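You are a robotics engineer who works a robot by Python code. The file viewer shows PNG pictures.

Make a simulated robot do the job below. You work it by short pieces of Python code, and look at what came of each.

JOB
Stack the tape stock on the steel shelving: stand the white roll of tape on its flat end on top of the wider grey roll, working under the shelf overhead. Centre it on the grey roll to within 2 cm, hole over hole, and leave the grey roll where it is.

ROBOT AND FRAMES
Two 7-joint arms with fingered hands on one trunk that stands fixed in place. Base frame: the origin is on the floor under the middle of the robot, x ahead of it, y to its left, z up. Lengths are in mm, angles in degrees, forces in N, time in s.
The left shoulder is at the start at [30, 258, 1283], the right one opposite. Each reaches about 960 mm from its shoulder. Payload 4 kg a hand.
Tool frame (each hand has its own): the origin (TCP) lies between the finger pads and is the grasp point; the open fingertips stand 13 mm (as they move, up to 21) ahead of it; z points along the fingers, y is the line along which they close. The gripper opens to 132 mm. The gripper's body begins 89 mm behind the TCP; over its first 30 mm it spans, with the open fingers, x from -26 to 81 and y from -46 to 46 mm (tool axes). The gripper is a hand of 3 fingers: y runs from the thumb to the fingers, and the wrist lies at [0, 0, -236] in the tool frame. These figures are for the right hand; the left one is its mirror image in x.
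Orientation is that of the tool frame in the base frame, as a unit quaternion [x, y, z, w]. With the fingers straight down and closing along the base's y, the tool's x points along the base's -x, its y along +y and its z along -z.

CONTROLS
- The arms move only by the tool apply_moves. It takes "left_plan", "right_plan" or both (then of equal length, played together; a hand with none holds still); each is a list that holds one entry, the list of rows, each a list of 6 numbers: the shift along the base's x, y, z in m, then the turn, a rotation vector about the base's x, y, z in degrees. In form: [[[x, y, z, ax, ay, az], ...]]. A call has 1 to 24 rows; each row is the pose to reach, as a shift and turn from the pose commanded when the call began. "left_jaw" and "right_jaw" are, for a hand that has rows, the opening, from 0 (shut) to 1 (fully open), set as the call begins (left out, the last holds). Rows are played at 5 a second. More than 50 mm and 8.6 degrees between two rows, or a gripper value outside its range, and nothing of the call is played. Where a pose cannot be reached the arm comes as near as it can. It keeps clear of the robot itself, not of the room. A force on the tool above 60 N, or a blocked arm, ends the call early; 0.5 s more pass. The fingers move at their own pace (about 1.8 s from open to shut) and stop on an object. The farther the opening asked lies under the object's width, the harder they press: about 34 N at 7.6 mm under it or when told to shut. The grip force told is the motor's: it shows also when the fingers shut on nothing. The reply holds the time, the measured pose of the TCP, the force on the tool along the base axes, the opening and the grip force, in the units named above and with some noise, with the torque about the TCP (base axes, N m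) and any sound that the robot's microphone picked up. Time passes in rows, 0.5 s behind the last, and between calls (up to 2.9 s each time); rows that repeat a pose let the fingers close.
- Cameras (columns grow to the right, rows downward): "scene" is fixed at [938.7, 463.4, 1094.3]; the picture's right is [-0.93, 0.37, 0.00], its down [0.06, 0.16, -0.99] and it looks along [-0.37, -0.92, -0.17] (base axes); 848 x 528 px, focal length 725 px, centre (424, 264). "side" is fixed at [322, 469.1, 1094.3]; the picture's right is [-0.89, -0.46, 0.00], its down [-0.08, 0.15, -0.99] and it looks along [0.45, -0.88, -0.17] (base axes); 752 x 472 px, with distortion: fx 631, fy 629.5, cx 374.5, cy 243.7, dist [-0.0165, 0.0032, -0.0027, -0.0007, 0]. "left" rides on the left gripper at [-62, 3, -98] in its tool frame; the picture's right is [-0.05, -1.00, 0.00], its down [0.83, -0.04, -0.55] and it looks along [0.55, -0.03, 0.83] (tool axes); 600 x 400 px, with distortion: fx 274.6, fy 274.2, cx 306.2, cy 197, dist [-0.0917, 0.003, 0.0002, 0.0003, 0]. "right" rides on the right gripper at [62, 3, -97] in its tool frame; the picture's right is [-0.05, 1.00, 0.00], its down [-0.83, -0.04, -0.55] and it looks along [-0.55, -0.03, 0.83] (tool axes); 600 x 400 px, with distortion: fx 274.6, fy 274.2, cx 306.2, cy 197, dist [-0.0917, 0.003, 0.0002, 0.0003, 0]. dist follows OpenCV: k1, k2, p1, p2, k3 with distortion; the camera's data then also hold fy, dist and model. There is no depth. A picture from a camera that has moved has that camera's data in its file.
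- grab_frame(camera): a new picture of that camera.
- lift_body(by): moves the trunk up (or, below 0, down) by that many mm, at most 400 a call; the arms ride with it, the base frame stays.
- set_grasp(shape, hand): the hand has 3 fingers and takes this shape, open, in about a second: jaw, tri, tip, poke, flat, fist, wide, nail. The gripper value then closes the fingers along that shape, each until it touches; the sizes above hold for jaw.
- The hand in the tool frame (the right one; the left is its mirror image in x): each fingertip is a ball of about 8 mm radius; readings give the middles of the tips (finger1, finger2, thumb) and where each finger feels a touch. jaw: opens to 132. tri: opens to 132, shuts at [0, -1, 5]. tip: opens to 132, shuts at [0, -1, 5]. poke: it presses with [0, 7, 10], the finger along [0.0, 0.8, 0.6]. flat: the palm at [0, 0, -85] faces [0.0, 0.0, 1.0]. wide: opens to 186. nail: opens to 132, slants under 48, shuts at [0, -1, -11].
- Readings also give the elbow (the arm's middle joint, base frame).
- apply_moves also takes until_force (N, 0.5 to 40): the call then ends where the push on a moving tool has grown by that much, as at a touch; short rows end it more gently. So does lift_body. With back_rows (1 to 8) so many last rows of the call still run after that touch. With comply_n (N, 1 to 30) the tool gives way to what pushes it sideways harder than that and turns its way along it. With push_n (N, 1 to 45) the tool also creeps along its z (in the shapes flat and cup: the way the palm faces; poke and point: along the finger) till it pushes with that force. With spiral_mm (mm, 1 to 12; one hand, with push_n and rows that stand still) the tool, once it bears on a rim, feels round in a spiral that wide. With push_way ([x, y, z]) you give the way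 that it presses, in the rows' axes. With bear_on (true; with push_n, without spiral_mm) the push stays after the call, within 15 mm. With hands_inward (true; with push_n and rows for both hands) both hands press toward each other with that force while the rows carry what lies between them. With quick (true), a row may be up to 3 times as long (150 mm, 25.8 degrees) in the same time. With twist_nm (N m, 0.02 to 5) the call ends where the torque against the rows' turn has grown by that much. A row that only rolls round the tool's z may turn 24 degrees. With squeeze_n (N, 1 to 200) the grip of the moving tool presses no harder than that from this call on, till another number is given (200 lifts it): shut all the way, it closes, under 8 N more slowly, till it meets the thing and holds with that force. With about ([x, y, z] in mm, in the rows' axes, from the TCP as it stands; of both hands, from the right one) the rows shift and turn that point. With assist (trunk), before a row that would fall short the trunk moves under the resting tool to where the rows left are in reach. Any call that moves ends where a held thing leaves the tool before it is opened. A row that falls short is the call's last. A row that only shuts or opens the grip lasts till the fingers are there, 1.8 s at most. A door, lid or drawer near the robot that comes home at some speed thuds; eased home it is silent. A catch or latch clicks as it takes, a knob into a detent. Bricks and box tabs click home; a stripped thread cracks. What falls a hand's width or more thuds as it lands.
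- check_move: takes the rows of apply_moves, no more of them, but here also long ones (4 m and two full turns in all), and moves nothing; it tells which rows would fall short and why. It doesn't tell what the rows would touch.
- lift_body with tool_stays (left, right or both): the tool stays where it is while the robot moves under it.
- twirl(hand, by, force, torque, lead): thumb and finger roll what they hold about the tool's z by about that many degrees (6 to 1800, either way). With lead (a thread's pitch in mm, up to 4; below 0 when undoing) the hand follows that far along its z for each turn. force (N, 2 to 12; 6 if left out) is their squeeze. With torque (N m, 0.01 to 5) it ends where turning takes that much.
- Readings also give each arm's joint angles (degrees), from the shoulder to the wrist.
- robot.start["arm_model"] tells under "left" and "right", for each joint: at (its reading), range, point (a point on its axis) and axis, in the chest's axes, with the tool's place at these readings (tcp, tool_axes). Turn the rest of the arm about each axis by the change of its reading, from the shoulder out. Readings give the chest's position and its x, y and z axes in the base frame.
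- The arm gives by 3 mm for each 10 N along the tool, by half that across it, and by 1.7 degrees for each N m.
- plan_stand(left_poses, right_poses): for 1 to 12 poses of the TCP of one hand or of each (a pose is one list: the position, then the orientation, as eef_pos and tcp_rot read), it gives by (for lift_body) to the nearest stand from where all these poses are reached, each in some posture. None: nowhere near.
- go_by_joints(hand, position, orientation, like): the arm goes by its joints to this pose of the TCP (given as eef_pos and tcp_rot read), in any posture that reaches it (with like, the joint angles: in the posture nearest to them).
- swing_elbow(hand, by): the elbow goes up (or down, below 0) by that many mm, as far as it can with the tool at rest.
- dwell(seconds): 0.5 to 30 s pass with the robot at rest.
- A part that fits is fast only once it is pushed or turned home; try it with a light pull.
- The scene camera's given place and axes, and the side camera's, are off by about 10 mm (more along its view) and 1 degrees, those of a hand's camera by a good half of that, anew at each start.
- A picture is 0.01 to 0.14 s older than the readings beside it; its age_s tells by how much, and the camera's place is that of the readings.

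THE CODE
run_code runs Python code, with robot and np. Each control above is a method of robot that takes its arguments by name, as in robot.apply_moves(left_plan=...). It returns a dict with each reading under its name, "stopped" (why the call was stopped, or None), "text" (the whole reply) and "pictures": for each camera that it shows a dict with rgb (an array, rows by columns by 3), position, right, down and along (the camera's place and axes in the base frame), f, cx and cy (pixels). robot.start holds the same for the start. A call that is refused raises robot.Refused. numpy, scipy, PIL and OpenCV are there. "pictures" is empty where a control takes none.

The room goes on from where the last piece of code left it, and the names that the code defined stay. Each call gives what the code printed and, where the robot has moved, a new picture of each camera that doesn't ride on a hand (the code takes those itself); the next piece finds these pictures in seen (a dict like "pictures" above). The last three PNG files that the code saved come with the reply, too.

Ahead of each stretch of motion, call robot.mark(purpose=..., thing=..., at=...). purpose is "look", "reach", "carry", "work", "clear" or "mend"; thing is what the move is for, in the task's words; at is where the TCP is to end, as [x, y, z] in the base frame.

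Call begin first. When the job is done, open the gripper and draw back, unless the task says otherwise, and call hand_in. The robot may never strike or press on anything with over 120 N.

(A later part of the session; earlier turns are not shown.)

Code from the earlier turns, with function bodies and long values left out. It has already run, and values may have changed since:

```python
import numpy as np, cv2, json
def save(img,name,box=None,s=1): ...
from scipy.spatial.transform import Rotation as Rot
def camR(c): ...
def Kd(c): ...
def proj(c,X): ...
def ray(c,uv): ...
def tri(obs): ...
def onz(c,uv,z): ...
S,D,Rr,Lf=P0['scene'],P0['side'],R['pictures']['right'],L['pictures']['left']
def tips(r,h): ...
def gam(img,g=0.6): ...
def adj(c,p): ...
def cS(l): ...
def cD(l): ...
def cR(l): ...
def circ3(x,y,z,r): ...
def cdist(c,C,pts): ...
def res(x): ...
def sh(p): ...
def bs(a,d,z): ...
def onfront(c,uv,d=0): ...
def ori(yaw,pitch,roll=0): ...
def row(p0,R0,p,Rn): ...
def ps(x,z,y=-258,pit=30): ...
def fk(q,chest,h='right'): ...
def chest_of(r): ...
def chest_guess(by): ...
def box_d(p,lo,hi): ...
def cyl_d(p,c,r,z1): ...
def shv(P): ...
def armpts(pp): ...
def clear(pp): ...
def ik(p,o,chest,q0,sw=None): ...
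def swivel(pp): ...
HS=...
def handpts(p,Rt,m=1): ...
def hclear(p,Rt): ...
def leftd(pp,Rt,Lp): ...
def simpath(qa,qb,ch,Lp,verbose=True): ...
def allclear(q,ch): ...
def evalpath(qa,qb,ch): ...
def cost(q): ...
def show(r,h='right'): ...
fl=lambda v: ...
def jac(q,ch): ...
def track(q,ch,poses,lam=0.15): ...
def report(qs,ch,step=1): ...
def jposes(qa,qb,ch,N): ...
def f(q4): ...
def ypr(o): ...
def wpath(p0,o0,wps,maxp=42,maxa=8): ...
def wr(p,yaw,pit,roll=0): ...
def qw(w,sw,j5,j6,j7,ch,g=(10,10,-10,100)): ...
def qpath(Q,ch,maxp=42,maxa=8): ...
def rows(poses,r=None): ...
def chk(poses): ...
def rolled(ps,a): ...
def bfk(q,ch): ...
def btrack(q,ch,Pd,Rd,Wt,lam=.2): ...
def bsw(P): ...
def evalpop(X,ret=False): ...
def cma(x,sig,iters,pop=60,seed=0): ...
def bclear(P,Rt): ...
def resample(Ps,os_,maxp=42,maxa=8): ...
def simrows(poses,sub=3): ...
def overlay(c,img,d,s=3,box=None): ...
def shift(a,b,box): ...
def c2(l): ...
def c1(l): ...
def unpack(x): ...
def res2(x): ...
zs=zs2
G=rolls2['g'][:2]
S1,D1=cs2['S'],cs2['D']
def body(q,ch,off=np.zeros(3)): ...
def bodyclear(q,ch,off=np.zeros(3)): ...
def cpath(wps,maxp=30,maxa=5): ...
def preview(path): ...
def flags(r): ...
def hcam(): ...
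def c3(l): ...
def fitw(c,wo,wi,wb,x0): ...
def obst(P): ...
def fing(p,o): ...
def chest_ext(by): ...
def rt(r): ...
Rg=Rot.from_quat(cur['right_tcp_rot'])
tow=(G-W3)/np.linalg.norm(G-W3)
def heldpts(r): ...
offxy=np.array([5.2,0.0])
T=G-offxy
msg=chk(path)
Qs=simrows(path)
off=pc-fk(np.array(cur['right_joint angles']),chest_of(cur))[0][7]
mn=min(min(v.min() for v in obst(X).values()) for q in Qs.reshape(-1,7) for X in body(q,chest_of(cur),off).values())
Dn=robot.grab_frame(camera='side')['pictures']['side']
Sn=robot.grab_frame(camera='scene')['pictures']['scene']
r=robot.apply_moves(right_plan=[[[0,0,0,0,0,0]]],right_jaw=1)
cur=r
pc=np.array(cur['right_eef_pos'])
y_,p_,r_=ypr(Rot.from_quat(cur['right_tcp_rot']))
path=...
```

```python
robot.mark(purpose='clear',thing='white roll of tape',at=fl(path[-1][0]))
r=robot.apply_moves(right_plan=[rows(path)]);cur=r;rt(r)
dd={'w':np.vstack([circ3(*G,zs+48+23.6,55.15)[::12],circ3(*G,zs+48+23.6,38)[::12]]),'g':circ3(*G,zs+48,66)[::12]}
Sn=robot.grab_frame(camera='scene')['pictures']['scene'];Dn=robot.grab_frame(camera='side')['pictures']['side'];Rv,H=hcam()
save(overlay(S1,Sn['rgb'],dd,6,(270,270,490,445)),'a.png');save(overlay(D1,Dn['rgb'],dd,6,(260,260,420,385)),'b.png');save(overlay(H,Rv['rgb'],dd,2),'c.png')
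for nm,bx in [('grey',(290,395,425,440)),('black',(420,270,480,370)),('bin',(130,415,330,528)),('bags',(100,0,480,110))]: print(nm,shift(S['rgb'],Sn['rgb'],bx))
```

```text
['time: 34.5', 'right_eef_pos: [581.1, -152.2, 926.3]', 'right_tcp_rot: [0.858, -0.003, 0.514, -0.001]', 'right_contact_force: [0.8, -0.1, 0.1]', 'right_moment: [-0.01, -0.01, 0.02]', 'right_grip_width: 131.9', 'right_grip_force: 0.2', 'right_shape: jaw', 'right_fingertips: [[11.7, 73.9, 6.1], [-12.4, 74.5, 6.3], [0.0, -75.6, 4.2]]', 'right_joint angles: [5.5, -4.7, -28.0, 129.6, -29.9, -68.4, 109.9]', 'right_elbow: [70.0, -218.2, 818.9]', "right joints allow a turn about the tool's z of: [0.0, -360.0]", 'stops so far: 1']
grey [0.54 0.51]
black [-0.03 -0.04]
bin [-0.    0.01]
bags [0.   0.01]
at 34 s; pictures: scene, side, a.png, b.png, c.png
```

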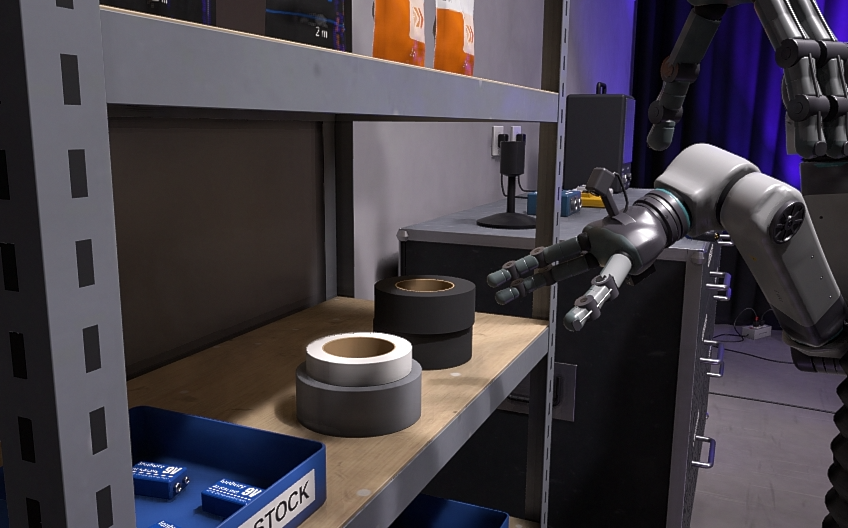

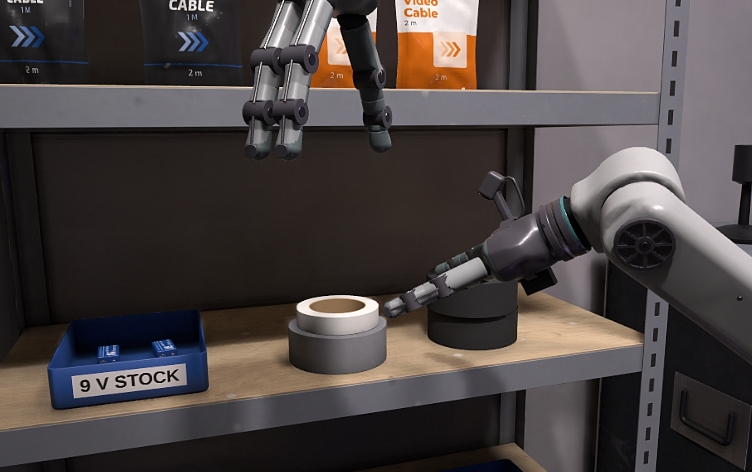

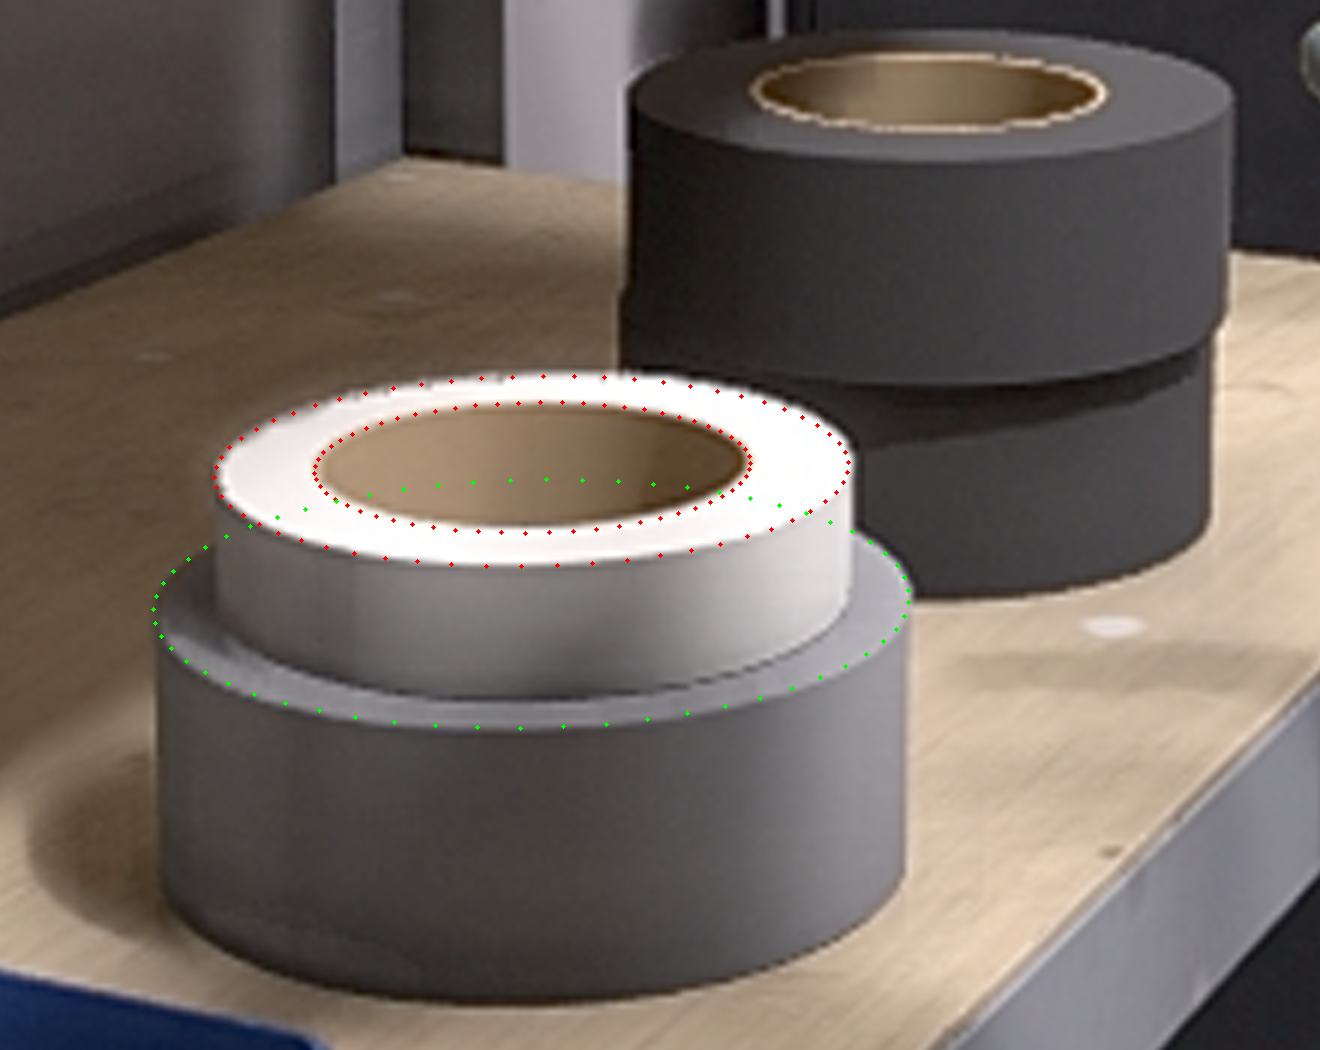

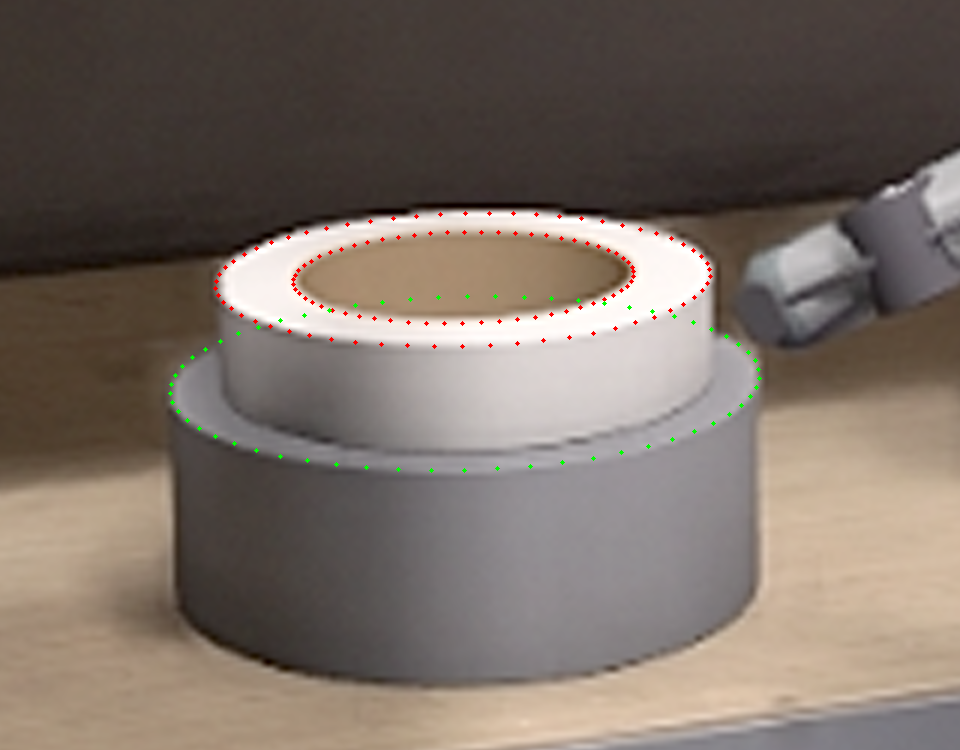

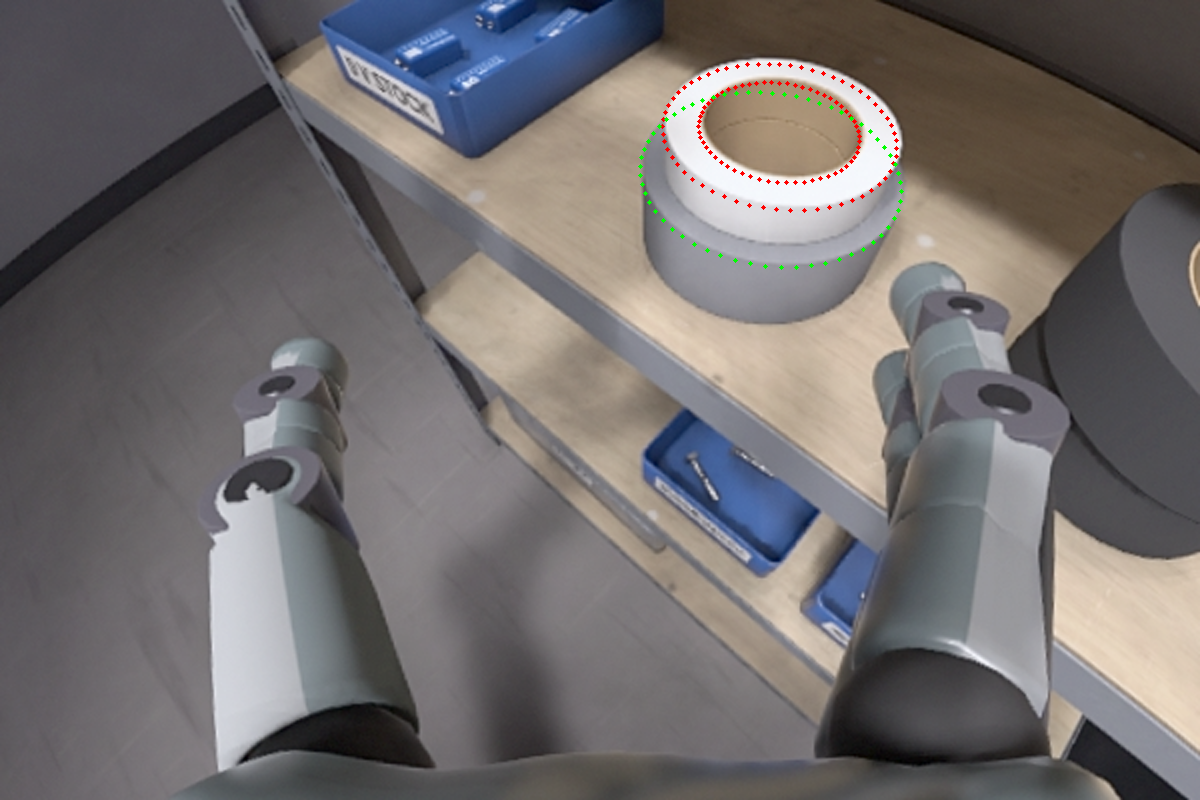

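Request:
hand_in()

```text
Handed in.
```

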